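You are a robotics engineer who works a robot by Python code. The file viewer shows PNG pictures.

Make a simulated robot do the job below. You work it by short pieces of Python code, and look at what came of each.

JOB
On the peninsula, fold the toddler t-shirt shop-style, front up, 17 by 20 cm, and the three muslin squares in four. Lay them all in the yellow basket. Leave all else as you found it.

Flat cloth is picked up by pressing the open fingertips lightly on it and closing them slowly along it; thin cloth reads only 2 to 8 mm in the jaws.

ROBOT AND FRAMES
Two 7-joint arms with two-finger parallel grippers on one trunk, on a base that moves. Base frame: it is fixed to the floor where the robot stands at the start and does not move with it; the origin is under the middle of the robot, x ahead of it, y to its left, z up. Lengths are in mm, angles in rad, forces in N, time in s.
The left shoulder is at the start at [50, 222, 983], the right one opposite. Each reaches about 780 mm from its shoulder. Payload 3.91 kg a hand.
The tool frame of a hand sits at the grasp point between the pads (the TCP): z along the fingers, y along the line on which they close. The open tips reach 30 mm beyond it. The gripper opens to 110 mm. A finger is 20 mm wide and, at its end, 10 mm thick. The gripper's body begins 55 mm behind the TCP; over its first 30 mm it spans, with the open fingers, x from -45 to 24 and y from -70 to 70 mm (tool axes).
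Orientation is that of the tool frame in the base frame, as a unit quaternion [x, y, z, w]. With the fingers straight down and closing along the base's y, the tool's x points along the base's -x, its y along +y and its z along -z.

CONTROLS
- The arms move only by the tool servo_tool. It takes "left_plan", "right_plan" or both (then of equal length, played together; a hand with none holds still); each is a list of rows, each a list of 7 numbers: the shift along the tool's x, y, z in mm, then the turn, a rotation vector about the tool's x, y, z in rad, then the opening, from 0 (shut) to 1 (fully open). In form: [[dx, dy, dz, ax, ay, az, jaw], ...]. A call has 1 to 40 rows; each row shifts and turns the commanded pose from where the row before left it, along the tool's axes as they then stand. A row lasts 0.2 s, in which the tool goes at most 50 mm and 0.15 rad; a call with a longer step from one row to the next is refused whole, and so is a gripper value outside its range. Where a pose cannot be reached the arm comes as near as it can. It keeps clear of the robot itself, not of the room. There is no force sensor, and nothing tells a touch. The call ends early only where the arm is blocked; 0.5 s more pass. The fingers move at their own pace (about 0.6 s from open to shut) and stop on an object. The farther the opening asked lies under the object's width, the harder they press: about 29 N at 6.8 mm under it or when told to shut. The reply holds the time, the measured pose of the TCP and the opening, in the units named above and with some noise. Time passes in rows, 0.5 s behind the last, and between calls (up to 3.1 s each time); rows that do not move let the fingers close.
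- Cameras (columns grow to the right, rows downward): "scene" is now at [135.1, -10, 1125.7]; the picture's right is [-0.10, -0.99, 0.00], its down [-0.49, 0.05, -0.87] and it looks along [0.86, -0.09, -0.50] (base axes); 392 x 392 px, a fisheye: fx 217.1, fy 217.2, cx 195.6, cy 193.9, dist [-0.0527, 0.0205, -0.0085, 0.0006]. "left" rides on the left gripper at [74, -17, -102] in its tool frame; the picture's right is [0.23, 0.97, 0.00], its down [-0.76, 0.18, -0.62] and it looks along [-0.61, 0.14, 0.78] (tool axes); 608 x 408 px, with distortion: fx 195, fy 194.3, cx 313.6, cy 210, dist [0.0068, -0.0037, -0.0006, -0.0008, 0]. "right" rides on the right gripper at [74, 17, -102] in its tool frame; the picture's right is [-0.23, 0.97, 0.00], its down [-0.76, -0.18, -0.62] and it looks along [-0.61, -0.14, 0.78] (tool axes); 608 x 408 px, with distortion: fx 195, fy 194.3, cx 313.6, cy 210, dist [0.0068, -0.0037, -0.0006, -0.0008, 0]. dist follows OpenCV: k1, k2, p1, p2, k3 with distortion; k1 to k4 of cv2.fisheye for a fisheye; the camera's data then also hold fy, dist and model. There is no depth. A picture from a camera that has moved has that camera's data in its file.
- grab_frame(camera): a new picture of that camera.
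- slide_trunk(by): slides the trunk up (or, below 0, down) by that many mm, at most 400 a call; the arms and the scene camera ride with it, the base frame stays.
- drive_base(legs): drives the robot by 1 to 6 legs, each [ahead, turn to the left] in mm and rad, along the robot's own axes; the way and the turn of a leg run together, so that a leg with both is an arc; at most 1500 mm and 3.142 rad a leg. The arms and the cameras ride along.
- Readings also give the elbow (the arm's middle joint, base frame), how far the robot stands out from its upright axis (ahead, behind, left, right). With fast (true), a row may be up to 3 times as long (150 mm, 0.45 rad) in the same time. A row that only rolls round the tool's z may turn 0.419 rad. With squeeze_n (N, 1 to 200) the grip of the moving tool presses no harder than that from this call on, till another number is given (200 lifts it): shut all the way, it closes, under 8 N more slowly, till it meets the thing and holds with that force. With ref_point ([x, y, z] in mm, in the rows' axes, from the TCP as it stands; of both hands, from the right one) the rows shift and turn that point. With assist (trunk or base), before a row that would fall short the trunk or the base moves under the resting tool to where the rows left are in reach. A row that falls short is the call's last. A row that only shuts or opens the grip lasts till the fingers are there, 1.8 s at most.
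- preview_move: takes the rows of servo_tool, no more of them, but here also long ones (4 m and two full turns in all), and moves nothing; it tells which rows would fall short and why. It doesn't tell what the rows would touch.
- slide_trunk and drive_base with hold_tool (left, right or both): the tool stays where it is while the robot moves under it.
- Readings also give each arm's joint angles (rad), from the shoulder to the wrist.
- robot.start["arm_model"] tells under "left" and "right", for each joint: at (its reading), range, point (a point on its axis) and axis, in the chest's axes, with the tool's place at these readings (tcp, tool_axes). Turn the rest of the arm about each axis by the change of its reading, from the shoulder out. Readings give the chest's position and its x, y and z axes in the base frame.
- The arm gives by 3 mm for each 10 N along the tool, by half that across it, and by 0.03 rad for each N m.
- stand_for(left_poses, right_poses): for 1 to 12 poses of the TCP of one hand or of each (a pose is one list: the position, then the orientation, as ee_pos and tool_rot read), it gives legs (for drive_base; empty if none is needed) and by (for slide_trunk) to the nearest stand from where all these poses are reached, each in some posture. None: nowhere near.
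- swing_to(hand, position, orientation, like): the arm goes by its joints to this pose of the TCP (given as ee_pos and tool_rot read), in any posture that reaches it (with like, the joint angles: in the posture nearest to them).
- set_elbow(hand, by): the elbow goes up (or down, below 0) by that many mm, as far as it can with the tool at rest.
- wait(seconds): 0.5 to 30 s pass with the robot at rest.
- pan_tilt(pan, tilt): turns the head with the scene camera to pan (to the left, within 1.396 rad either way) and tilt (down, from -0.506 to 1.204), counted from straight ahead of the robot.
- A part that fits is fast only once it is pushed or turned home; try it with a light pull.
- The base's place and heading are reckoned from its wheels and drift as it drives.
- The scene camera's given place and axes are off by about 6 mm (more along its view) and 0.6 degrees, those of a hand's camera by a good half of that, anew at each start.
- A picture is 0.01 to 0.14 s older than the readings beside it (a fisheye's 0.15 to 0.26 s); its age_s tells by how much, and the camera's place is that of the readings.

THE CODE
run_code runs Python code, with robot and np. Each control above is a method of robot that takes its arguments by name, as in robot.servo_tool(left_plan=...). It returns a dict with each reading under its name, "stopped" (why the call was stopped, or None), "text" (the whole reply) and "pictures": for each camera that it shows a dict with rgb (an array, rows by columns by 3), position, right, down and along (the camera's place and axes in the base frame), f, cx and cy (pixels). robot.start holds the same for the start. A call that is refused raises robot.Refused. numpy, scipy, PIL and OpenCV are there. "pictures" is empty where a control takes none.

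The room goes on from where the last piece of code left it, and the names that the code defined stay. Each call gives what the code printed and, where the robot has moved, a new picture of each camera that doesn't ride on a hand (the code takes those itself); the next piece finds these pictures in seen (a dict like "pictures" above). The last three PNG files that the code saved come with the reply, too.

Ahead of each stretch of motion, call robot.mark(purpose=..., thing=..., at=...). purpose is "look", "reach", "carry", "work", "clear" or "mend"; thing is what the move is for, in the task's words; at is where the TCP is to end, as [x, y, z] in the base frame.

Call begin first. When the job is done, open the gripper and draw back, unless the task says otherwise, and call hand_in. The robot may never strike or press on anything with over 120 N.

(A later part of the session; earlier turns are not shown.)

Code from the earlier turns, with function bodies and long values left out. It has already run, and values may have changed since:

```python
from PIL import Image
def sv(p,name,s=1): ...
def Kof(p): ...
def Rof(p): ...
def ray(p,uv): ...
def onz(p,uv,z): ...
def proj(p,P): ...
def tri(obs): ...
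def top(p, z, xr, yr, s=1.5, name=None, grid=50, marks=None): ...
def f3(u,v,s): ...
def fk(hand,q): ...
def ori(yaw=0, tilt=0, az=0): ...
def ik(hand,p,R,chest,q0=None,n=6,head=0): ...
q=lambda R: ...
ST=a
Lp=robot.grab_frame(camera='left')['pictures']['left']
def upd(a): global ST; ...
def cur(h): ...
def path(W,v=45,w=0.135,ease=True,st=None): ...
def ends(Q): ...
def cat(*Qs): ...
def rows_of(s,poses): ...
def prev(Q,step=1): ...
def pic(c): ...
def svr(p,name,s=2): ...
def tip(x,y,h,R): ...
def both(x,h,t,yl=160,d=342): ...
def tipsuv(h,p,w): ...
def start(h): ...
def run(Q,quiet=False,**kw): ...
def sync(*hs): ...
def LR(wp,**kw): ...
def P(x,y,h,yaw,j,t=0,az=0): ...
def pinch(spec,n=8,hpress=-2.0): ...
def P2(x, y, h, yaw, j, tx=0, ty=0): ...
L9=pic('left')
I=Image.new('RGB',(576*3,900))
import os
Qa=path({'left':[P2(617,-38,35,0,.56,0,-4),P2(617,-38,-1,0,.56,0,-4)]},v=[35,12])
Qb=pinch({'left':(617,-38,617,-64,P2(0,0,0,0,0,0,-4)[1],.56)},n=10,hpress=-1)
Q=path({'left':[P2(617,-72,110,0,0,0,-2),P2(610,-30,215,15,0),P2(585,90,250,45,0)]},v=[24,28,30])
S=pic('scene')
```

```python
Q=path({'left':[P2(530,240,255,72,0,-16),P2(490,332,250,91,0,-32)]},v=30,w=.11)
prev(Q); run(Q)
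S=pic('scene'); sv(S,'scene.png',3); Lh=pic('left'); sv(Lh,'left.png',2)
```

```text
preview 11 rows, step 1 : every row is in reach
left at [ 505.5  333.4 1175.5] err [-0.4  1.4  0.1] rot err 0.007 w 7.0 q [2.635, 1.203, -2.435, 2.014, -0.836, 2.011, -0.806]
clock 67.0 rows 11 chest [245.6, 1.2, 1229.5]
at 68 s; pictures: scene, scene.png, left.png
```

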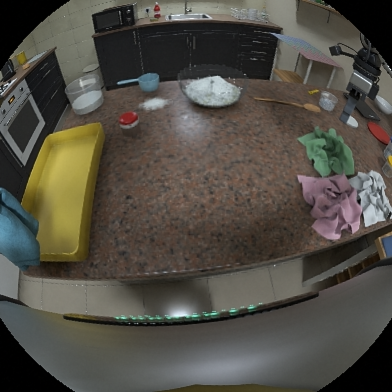

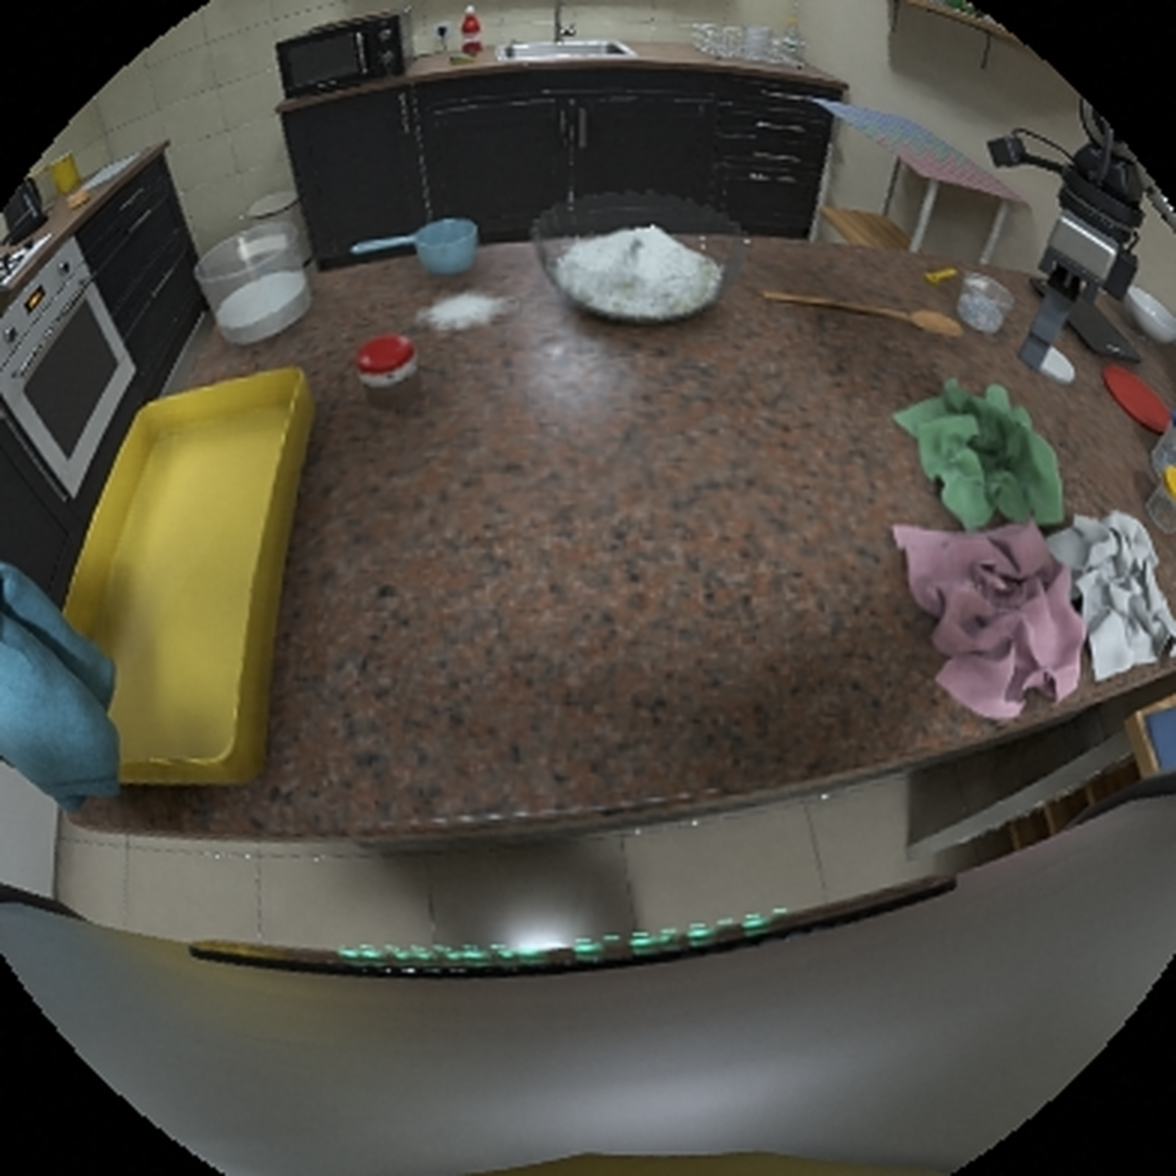

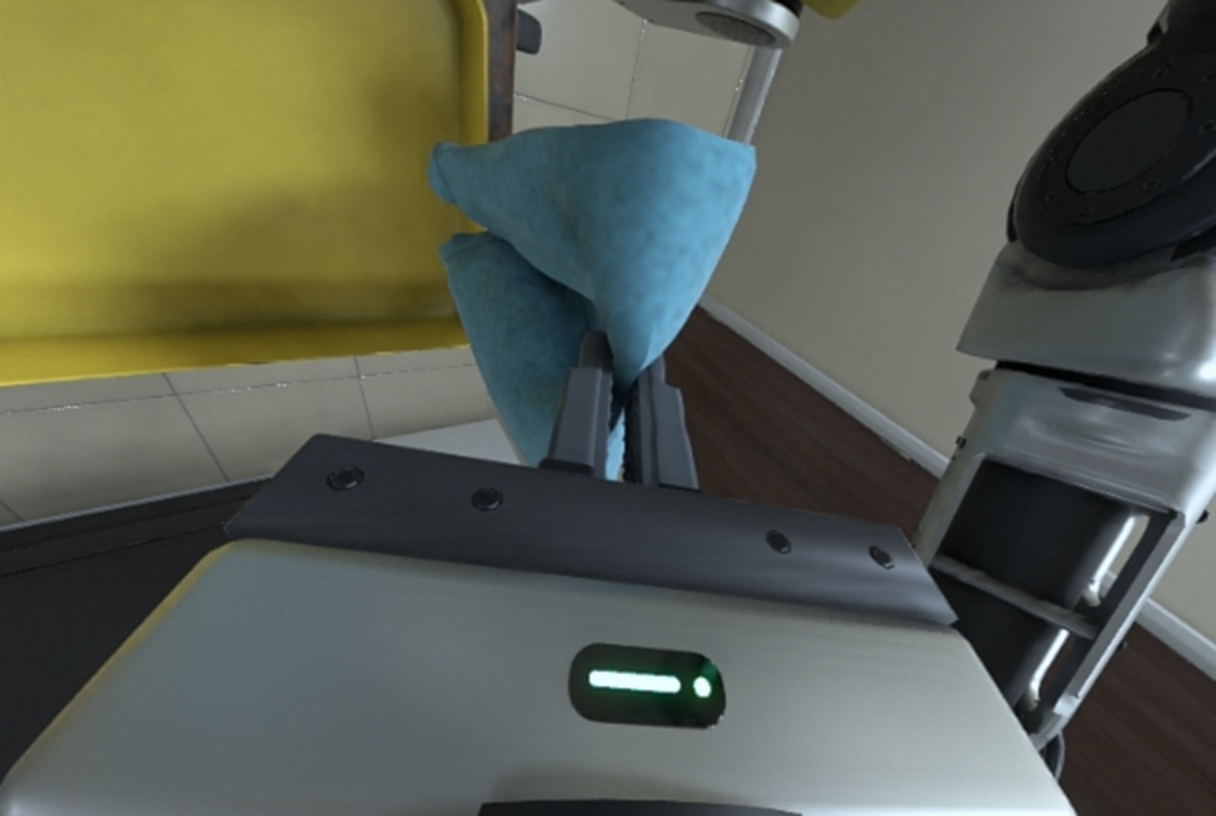

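```python
print('hem corner R',tri([(S,f3(114,663,3)),(Lh,f3(436,150,2))]))
for z in (970,985,1000): print(z,onz(Lh,[f3(436,150,2),f3(440,248,2)],z).round())
for y in (260,280,300,340,380):
    for uv in [(118,795),(68,810),(114,663)]:
        d=ray(S,f3(*uv,3))[0]; o=np.array(S['position']); print(y,uv,(o+d*(y-o[1])/d[1]).round(),end='  ')
    print()
```

```text
hem corner R (array([ 527.92161101,  295.37201814, 1015.54505972]), [0.330196722229259, 0.330196722229023])
970 [[518. 302. 970.]
 [519. 357. 970.]]
985 [[521. 300. 985.]
 [522. 351. 985.]]
1000 [[ 525.  298. 1000.]
 [ 525.  346. 1000.]]
260 (118, 795) [ 434.  260. 1027.]  260 (68, 810) [ 412.  260. 1071.]  260 (114, 663) [ 508.  260. 1052.]  
280 (118, 795) [ 440.  280. 1004.]  280 (68, 810) [ 416.  280. 1051.]  280 (114, 663) [ 520.  280. 1031.]  
300 (118, 795) [446. 300. 981.]  300 (68, 810) [ 420.  300. 1031.]  300 (114, 663) [ 531.  300. 1010.]  
340 (118, 795) [457. 340. 936.]  340 (68, 810) [428. 340. 992.]  340 (114, 663) [553. 340. 969.]  
380 (118, 795) [469. 380. 890.]  380 (68, 810) [436. 380. 953.]  380 (114, 663) [576. 380. 927.]
at 68 s; pictures: none, as the robot has not moved
```

```python
wp=[P2(420,333,215,91,0,-34),P2(398,333,150,91,0,-38),P2(415,333,105,91,0,-40),P2(480,333,84,91,0,-42),P2(550,333,68,91,0,-42)]
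Q=path({'left':wp},v=[28,24,20,20,20])
Q2=path({'left':[P2(640,334,42,91,0,-42),P2(690,335,24,91,0,-40)]},v=20,st=ends(Q))
prev(cat(Q,Q2))
qq=ST['left_joint angles']
for w in wp:
    e,qq=ik('left',w[0],w[1],ST['chest position'],qq); print(e,qq,(fk('left',qq)[2][3]+ST['chest position']).round())
```

```text
preview 26 rows, step 1 : left hand would fall short: row 2, 3 (row 2: joint 3, 6 at its end (1 is at the shoulder); short by 15.0 mm and 0.0 rad; another posture of the arm reaches the last pose; with assist the robot looks for a place from which the rows are in reach)
13.5 [ 2.74  1.39 -2.56  2.29 -0.88  2.   -0.65] [ 336.  514. 1282.]
2.1 [ 2.52  1.56 -2.56  2.35 -1.09  2.   -0.66] [ 317.  521. 1231.]
0.0 [ 2.29  1.42 -2.56  2.25 -1.18  1.8  -0.77] [ 348.  516. 1253.]
0.0 [ 2.07  1.13 -2.47  1.96 -1.08  1.67 -0.92] [ 424.  487. 1282.]
0.0 [ 1.91  0.92 -2.4   1.65 -1.    1.66 -1.06] [ 481.  452. 1279.]
at 69 s; pictures: scene
```

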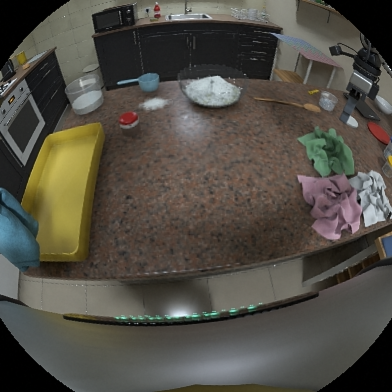

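```python
for t1,t2,t3 in [(-28,-28,-36),(-26,-32,-40),(-22,-24,-34)]:
    wp=[P2(436,333,200,91,0,t1),P2(398,333,148,91,0,t2),P2(408,333,108,91,0,t3),P2(480,333,84,91,0,-42),P2(550,333,68,91,0,-42)]
    Q=path({'left':wp},v=[24,22,18,20,20])
    Q2=path({'left':[P2(640,334,42,91,0,-42),P2(690,335,24,91,0,-40)]},v=20,st=ends(Q))
    print(t1,t2,t3); prev(cat(Q,Q2))
```

```text
-28 -28 -36
preview 27 rows, step 1 : left hand would fall short: row 4, 5, 6, 27 (row 4: joint 3, 6 at its end (1 is at the shoulder); short by 22.0 mm and 0.017 rad; another posture of the arm reaches the last pose; with assist the robot looks for a place from which the rows are in reach)
-26 -32 -40
preview 26 rows, step 1 : left hand would fall short: row 4, 5 (row 4: joint 3, 6 at its end (1 is at the shoulder); short by 23.0 mm and 0.0 rad; another posture of the arm reaches the last pose; with assist the robot looks for a place from which the rows are in reach)
-22 -24 -34
preview 27 rows, step 1 : left hand would fall short: row 3, 4, 5, 6, 26, 27 (row 3: joint 3, 6 at its end (1 is at the shoulder); short by 6.0 mm and 0.017 rad; another posture of the arm reaches the last pose; with assist the robot looks for a place from which the rows are in reach)
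at 69 s; pictures: scene
```

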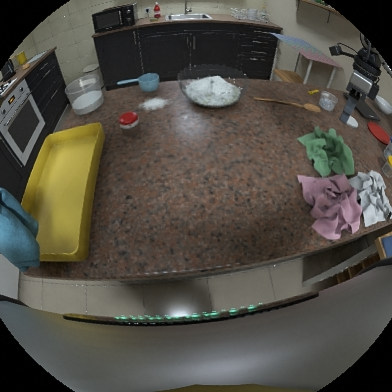

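```python
ch=ST['chest position']; q0=ST['left_joint angles']
for h in (200,170,140,110):
    for x in (400,415,430,445):
        out=[]
        for t in (-15,-25,-35,-45):
            w=P2(x,333,h,91,0,t); e,qq=ik('left',w[0],w[1],ch,q0,n=1); out.append(f'{t}:{e:5.1f}')
        print(h,x,*out)
```

```text
200 400 -15:  7.8 -25: 25.4 -35: 18.5 -45: 14.2
200 415 -15:  0.0 -25: 18.0 -35: 11.3 -45:  8.1
200 430 -15:  0.0 -25: 10.0 -35:  3.9 -45:  2.0
200 445 -15:  0.0 -25:  1.6 -35:  0.0 -45:  0.0
170 400 -15: 15.1 -25:  0.0 -35: 10.3 -45:  3.0
170 415 -15:  5.8 -25:  0.0 -35:  2.5 -45:  0.0
170 430 -15:  0.0 -25:  0.0 -35:  0.0 -45:  0.0
170 445 -15:  0.0 -25:  0.0 -35:  0.0 -45:  0.0
140 400 -15: 19.0 -25:  0.0 -35:  0.0 -45:  0.0
140 415 -15:  9.7 -25:  0.0 -35:  0.0 -45:  0.0
140 430 -15:  0.2 -25:  0.0 -35:  0.0 -45:  0.0
140 445 -15:  0.0 -25:  0.0 -35:  0.0 -45:  0.0
110 400 -15: 19.6 -25:  0.0 -35:  0.0 -45:  0.0
110 415 -15: 10.3 -25:  0.0 -35:  0.0 -45:  0.0
110 430 -15:  0.9 -25:  0.0 -35:  0.0 -45:  0.0
110 445 -15:  0.0 -25:  0.0 -35:  0.0 -45:  0.0
at 69 s; pictures: none, as the robot has not moved
```

```python
wp=[P2(448,333,207,91,0,-35),P2(426,333,172,91,0,-40),P2(404,333,140,91,0,-42),P2(412,333,108,91,0,-43),P2(480,333,84,91,0,-43),P2(550,333,68,91,0,-42)]
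Q=path({'left':wp},v=[22,20,18,16,20,20])
Q2=path({'left':[P2(630,334,46,91,0,-38),P2(690,335,24,91,0,-30)]},v=20,st=ends(Q))
a=prev(cat(Q,Q2))
if 'every row' in a['text']:
    run(Q); S=pic('scene'); sv(S,'scene.png',3); Lh=pic('left'); sv(Lh,'left.png',2)
```

```text
preview 27 rows, step 1 : every row is in reach
left at [569.4 334.  989.5] err [-0.7  1.  -0.8] rot err 0.008 w 7.0 q [1.792, 0.99, -2.21, 1.646, -1.08, 1.742, -1.025]
clock 72.9 rows 18 chest [245.5, 1.1, 1228.8]
at 73 s; pictures: scene, scene.png, left.png
```

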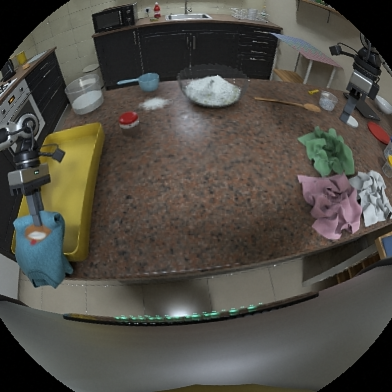

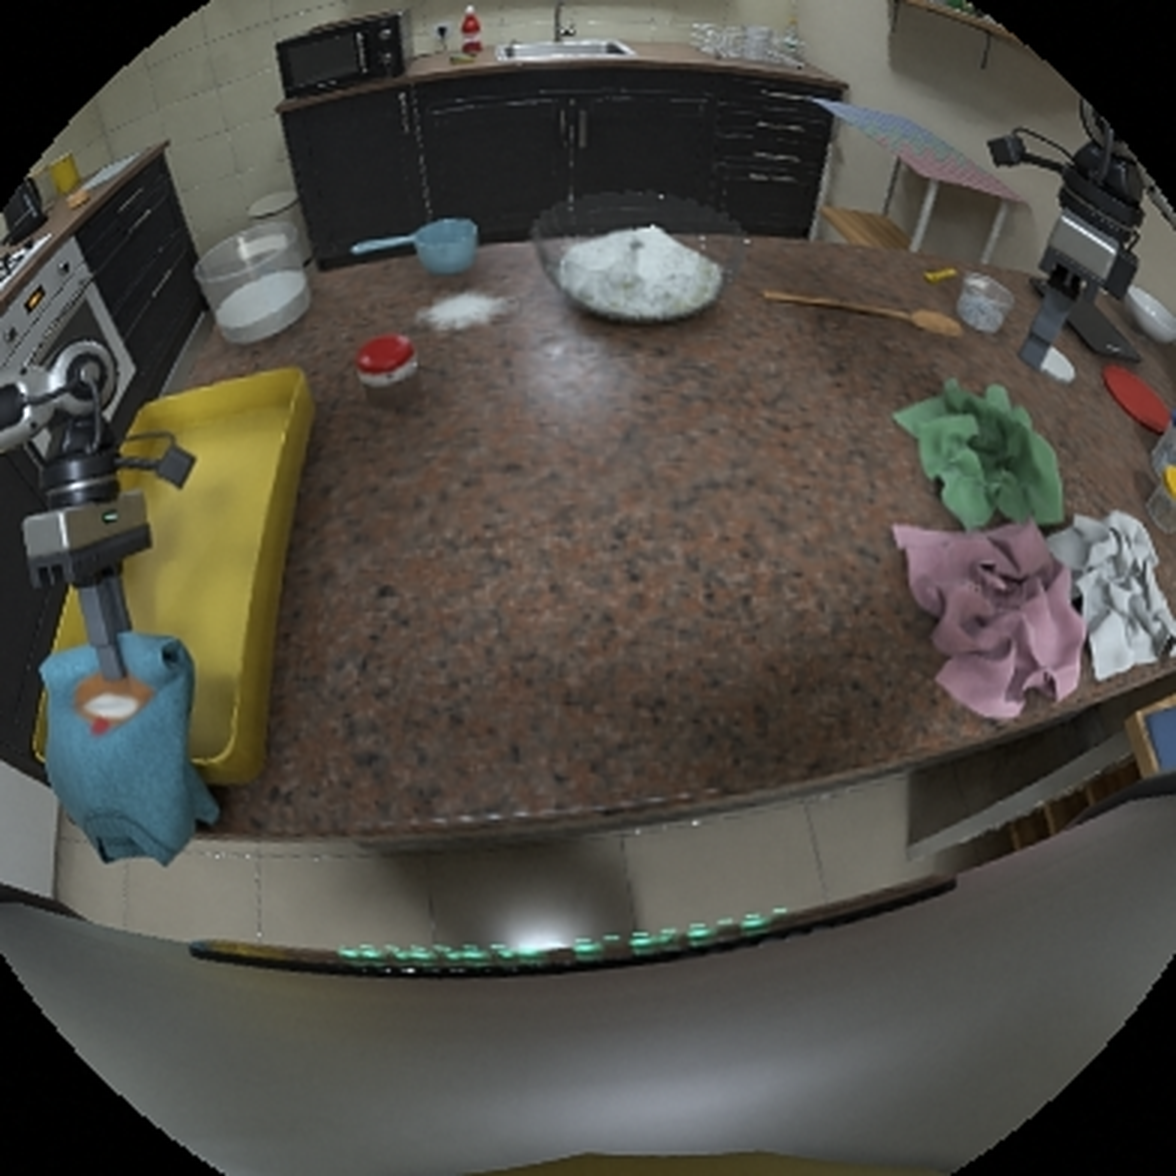

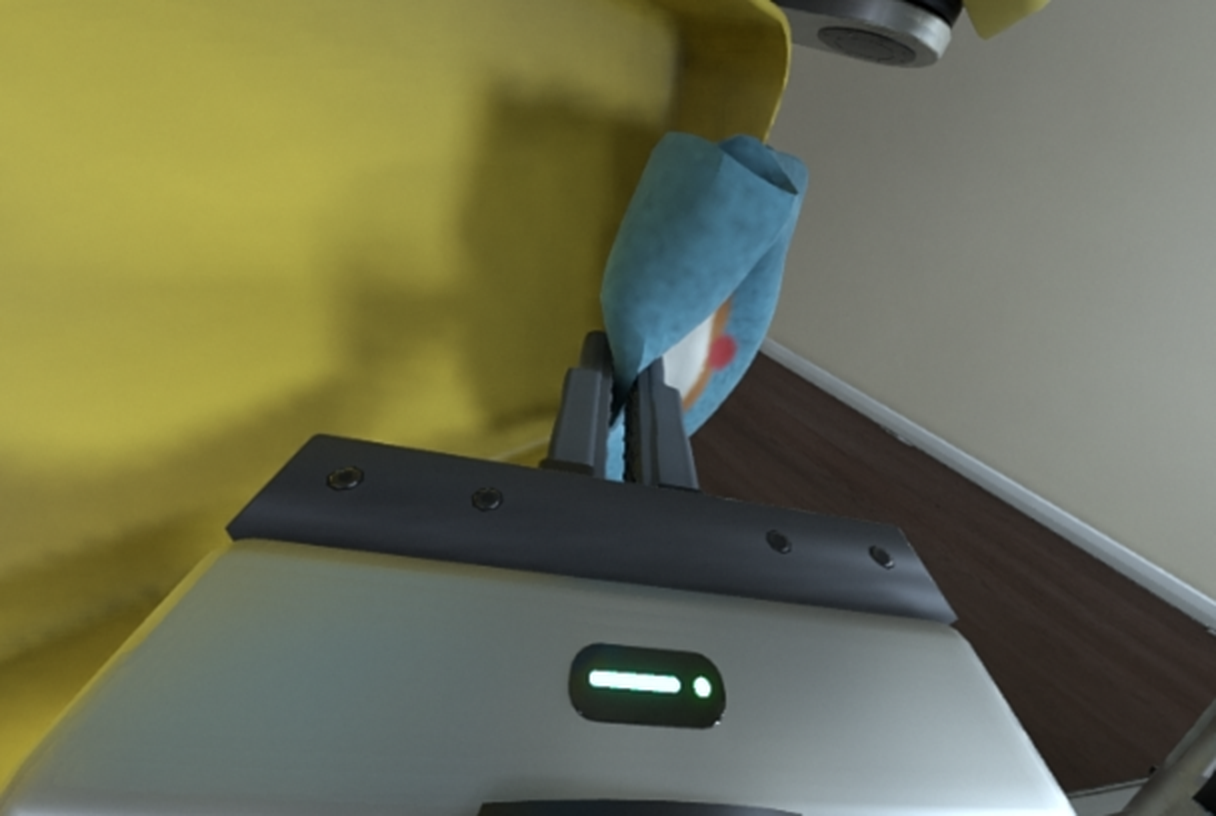

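```python
Q=path({'left':[P2(630,334,48,91,0,-38),P2(686,335,26,91,0,-30)]},v=18)
run(Q); S=pic('scene'); top(S,925,(420,940),(150,520),2,'top.png',50); Lh=pic('left'); sv(Lh,'left.png',2)
```

```text
left at [700.2 335.7 951. ] err [-0.8  0.7 -1. ] rot err 0.006 w 7.0 q [1.62, 0.682, -2.124, 1.068, -1.115, 1.644, -1.274]
clock 75.8 rows 9 chest [245.5, 1.2, 1228.9]
at 77 s; pictures: scene, top.png, left.png
```

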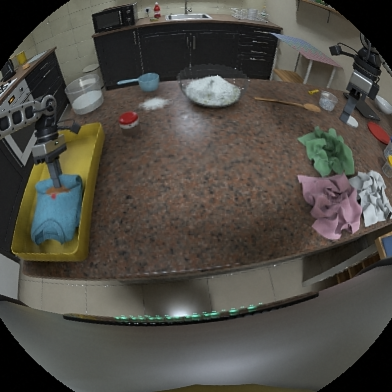

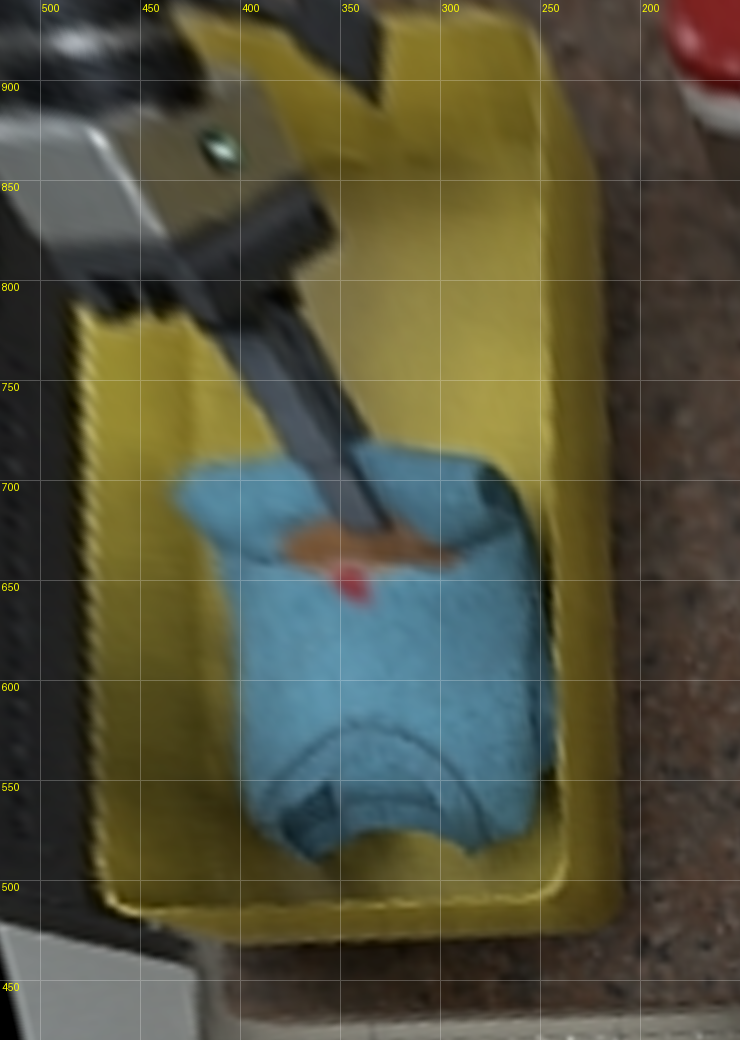

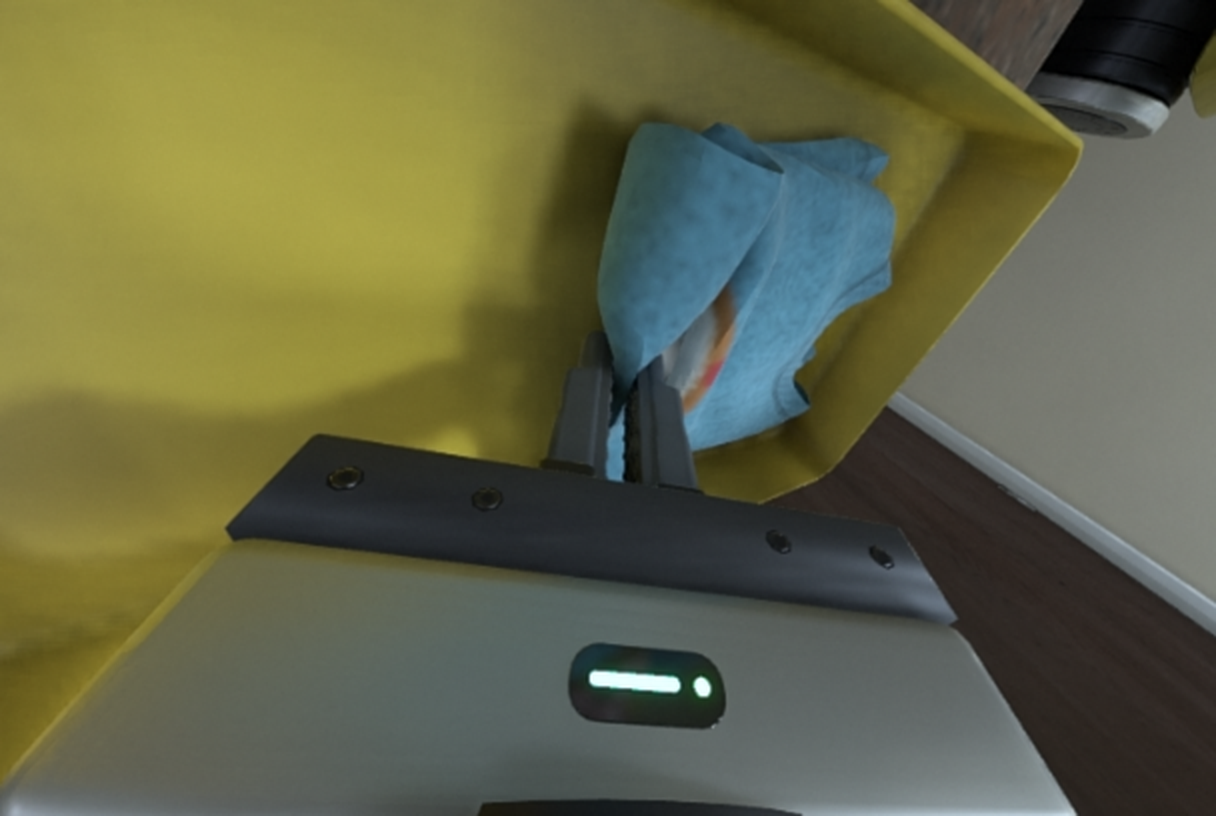

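```python
robot.mark(purpose='clear',thing='toddler t-shirt',at=[640,330,1110])
Qa=path({'left':[P2(690,335,26,91,.45,-24)]},v=1.5,w=.04,ease=False)
Qb=path({'left':[P2(722,335,32,91,.5,-14),P2(738,335,75,91,.5,-6),P2(640,350,190,91,.5,0)]},v=[14,25,40],st=ends(Qa))
Q=cat(Qa,Qb); prev(Q); run(Q)
S=pic('scene'); top(S,925,(420,940),(150,520),2,'top.png',50); Lh=pic('left'); sv(Lh,'left.png',2); top(Lh,925,(460,760),(200,470),3.2,'tl.png',50)
```

```text
preview 12 rows, step 1 : every row is in reach
left at [ 639.4  350.9 1119.6] err [-0.6  0.9 -0.4] rot err 0.004 w 55.1 q [2.208, 1.244, -2.058, 1.894, -1.349, 1.625, -0.949]
clock 79.6 rows 12 chest [245.6, 1.0, 1230.2]
at 80 s; pictures: scene, top.png, left.png, tl.png
```

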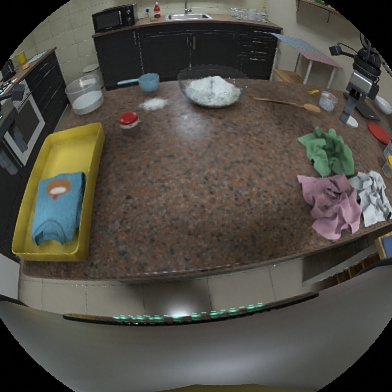

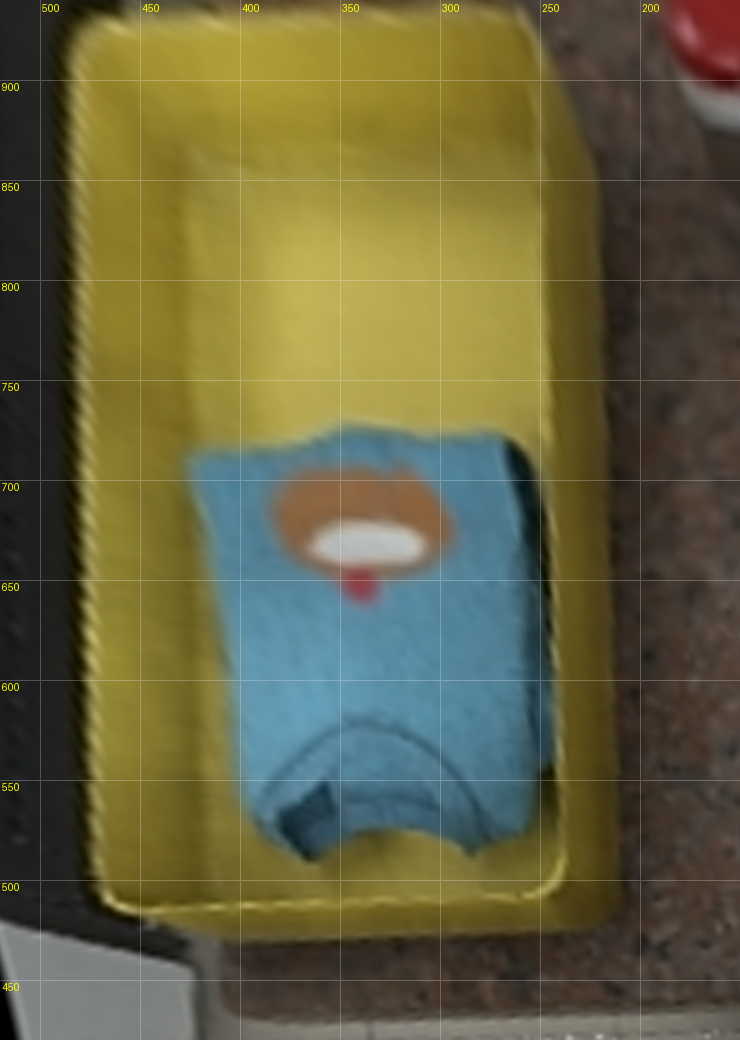

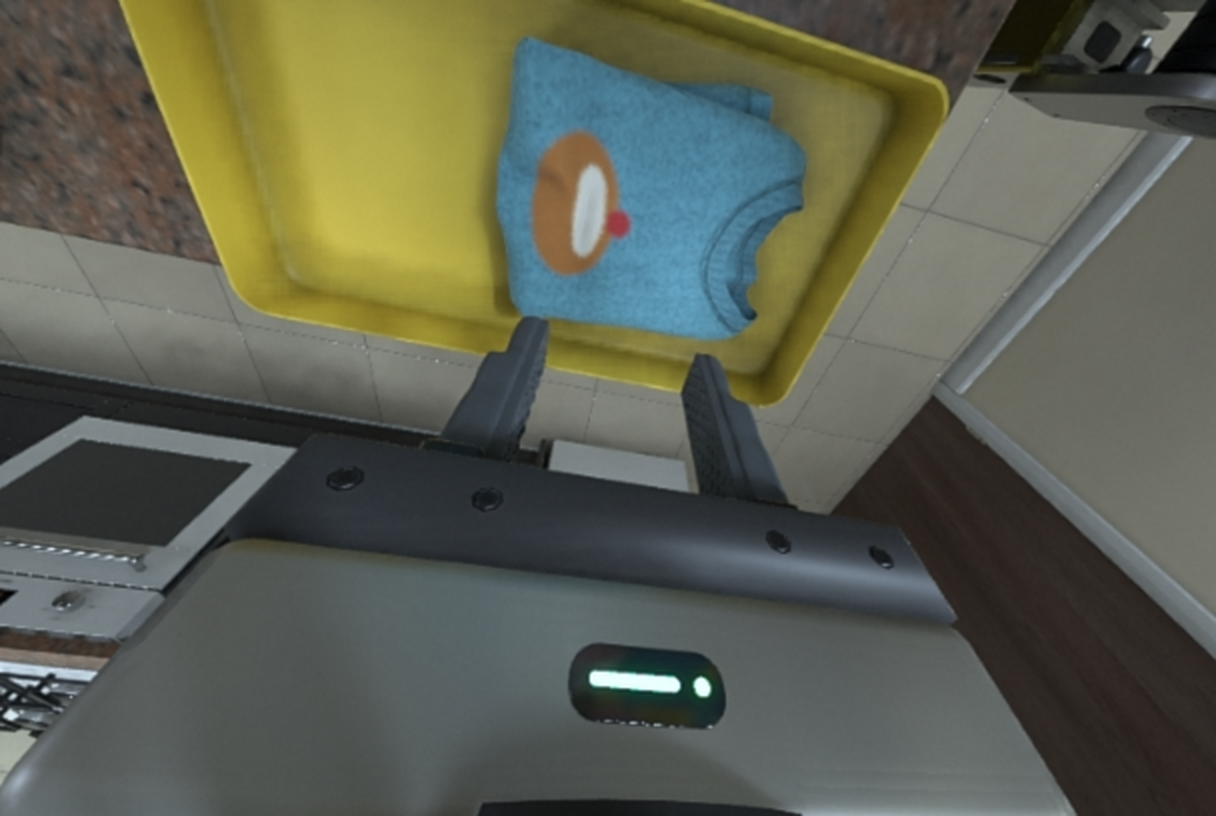

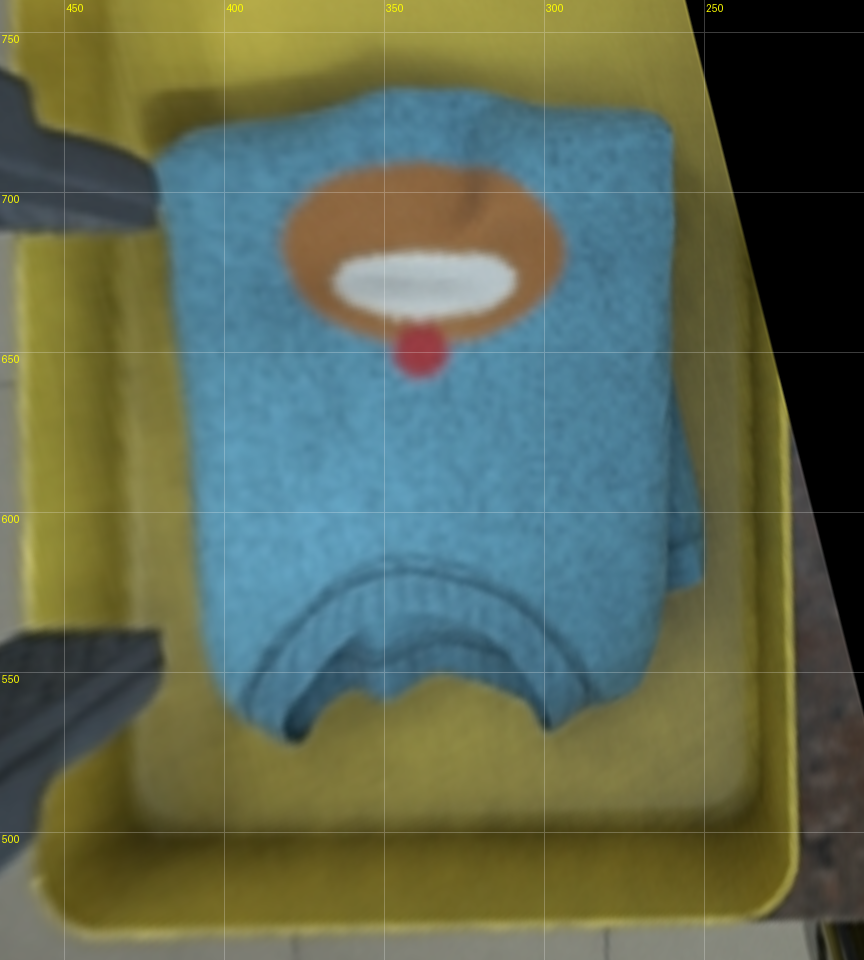

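```python
SS=[pic('scene') for _ in range(6)]; Sa=dict(SS[-1]); Sa['rgb']=np.mean([s['rgb'] for s in SS],0).astype(np.uint8)
def crop(p,box,s,name):
    im=Image.fromarray(np.asarray(p['rgb']).astype(np.uint8)).crop(box); im=im.resize((im.width*s,im.height*s),Image.BICUBIC); im.save(name)
crop(Sa,(10,150,110,270),9,'c1.png'); crop(Lh,(220,0,440,200),5,'c2.png'); print(ST['clock'],robot.grab_frame(camera='left').keys())
```

```text
79.6 dict_keys(['stopped', 'text', 'taken', 'pictures'])
at 80 s; pictures: c1.png, c2.png
```

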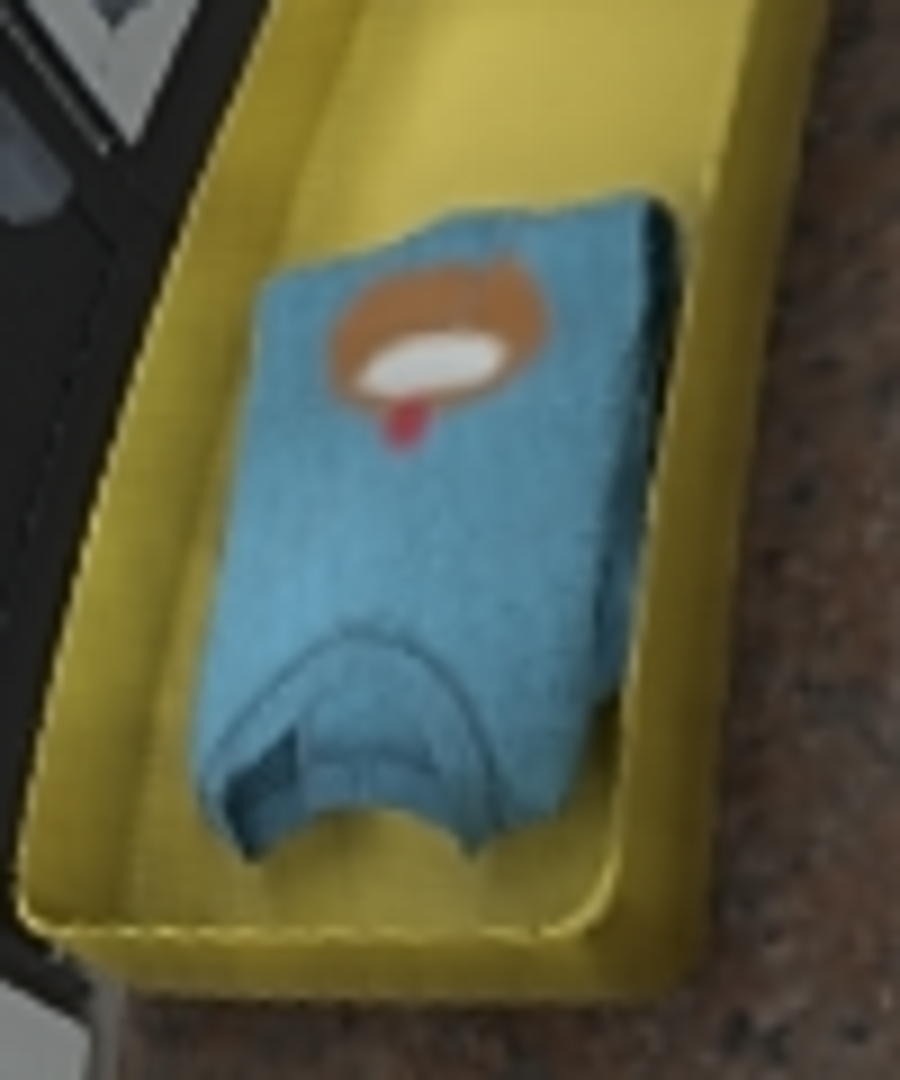

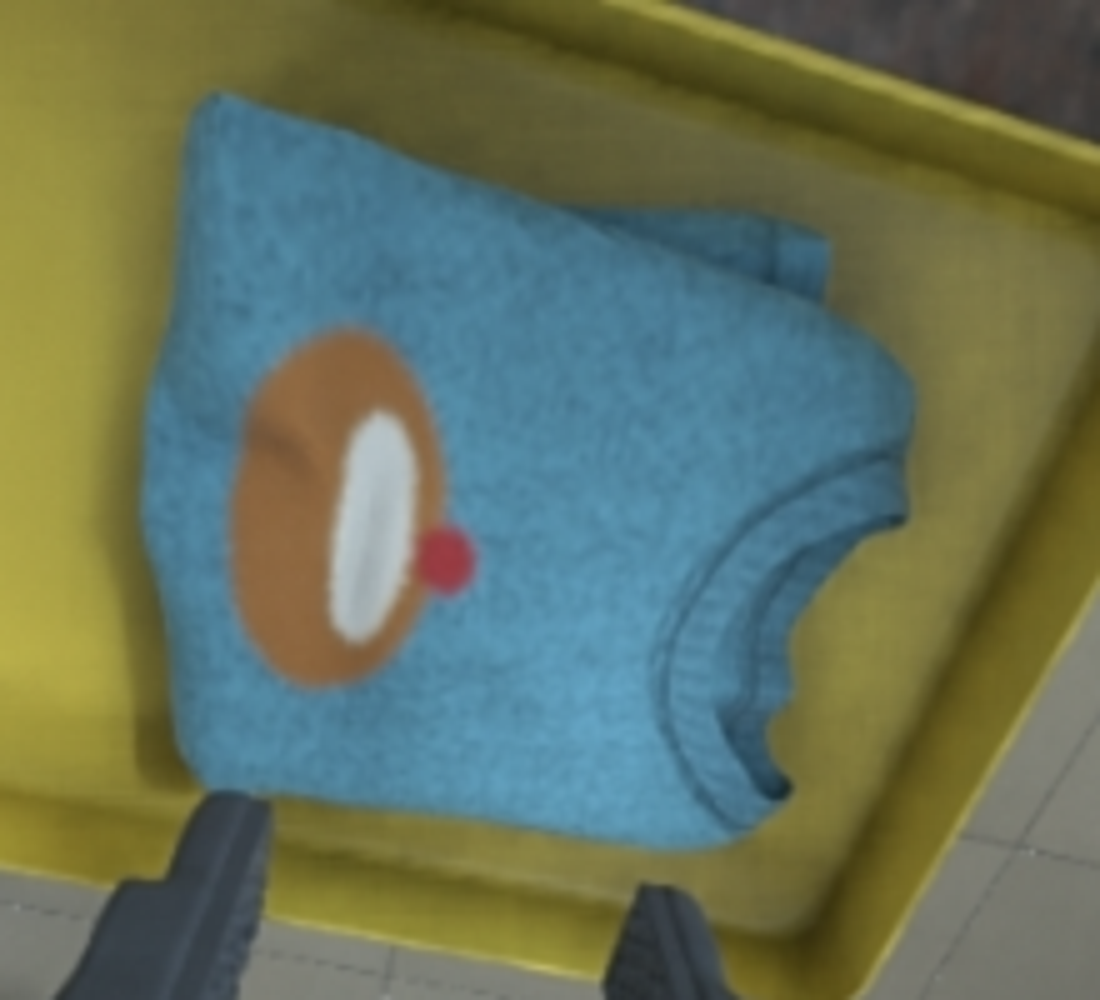

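```python
def cp(box,s,u,v): return [box[0]+(u+.5)/s-.5,box[1]+(v+.5)/s-.5]
b1=(10,150);b2=(220,0)
for nm,a,b in [('cherry',(406,425),(443,560)),('collar front',(365,628),(668,640)),('neck R',(476,857),(905,522)),('neck L',(252,862),(790,795)),('spine R top',(645,197),(215,95)),('spine L',(262,285),(205,780)),('white L',(358,385),(355,645)),('white R',(507,347),(385,410)),('hem R',(608,700),(830,240)),('shoulder R',(560,810),(912,385))]:
    X,e=tri([(Sa,cp(b1,9,*a)),(Lh,cp(b2,5,*b))]); print(nm,X.round(),np.round(e,1))
```

```text
cherry [650. 340. 922.] [1.8 1.8]
collar front [582. 343. 919.] [1.5 1.5]
neck R [521. 301. 900.] [0.4 0.4]
neck L [517. 386. 902.] [0.4 0.4]
spine R top [716. 262. 933.] [2.2 2.2]
spine L [708. 420. 928.] [2.6 2.6]
white L [670. 370. 917.] [1.6 1.6]
white R [673. 309. 922.] [0.3 0.3]
hem R [569. 253. 905.] [6.7 6.7]
shoulder R [535. 272. 901.] [1.4 1.4]
at 80 s; pictures: none, as the robot has not moved
```

```python
def avg(c,n=5):
    ps=[pic(c) for _ in range(n)]; p=dict(ps[-1]); p['rgb']=np.mean([s['rgb'] for s in ps],0).astype(np.uint8); return p
Ra=avg('right')
top(Ra,912,(430,920),(-720,-270),2.2,'tr.png',50); top(Sa,912,(430,920),(-720,-270),2.2,'ts.png',50); top(Lp,912,(430,920),(-720,-270),2.2,'tl.png',50)
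```

```text
at 80 s; pictures: tr.png, ts.png, tl.png
```

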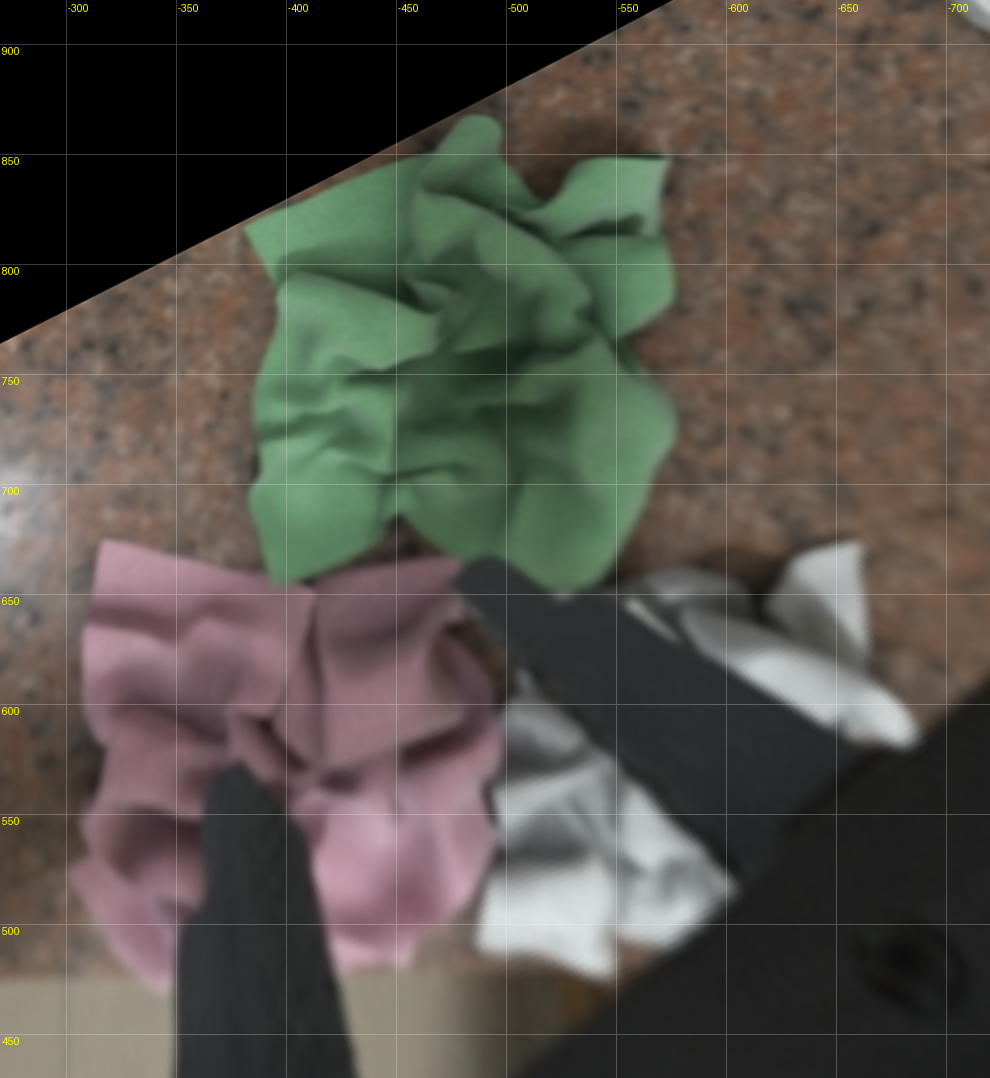

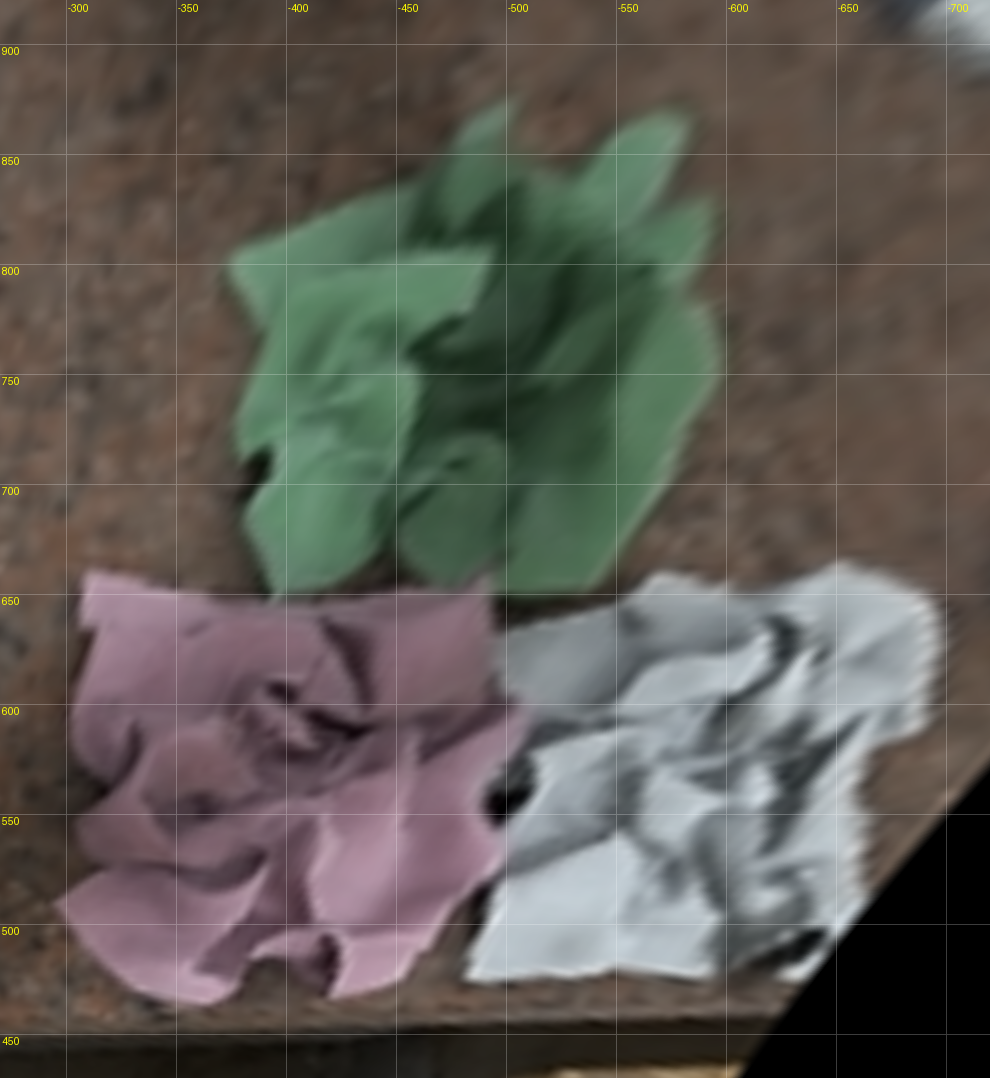

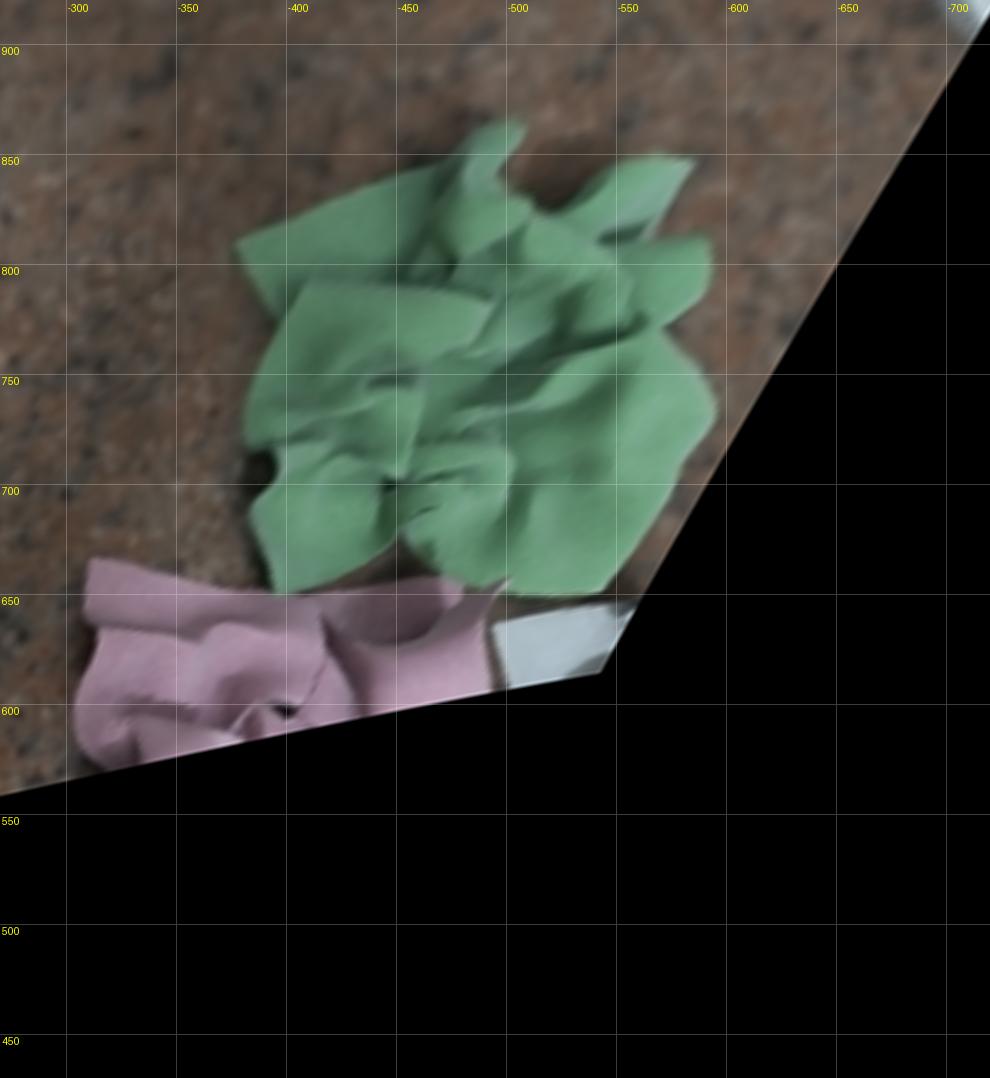

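```python
robot.mark(purpose='reach',thing='pink muslin square',at=[654,-335,931])
Q=path({'left':[P2(650,250,185,90,.38)],'right':[P2(655,-322,75,-180,.38)]})
prev(Q); run(Q)
Ra=avg('right',3); sv(Ra,'right.png',2); top(Ra,903,(430,760),(-520,-220),3,'tr.png',50)
```

```text
preview 7 rows, step 1 : every row is in reach
left at [ 649.1  250.4 1114.7] err [-0.9  0.4 -0.3] rot err 0.003 w 41.4 q [2.142, 0.984, -2.019, 1.948, -1.269, 1.499, -0.691]
right at [ 654.7 -322.1 1004.5] err [-0.3 -0.1 -0.5] rot err 0.004 w 41.4 q [1.272, 1.185, -1.326, 1.894, -1.689, 1.576, 0.691]
clock 81.6 rows 7 chest [245.6, 1.1, 1229.7]
at 82 s; pictures: scene, right.png, tr.png
```

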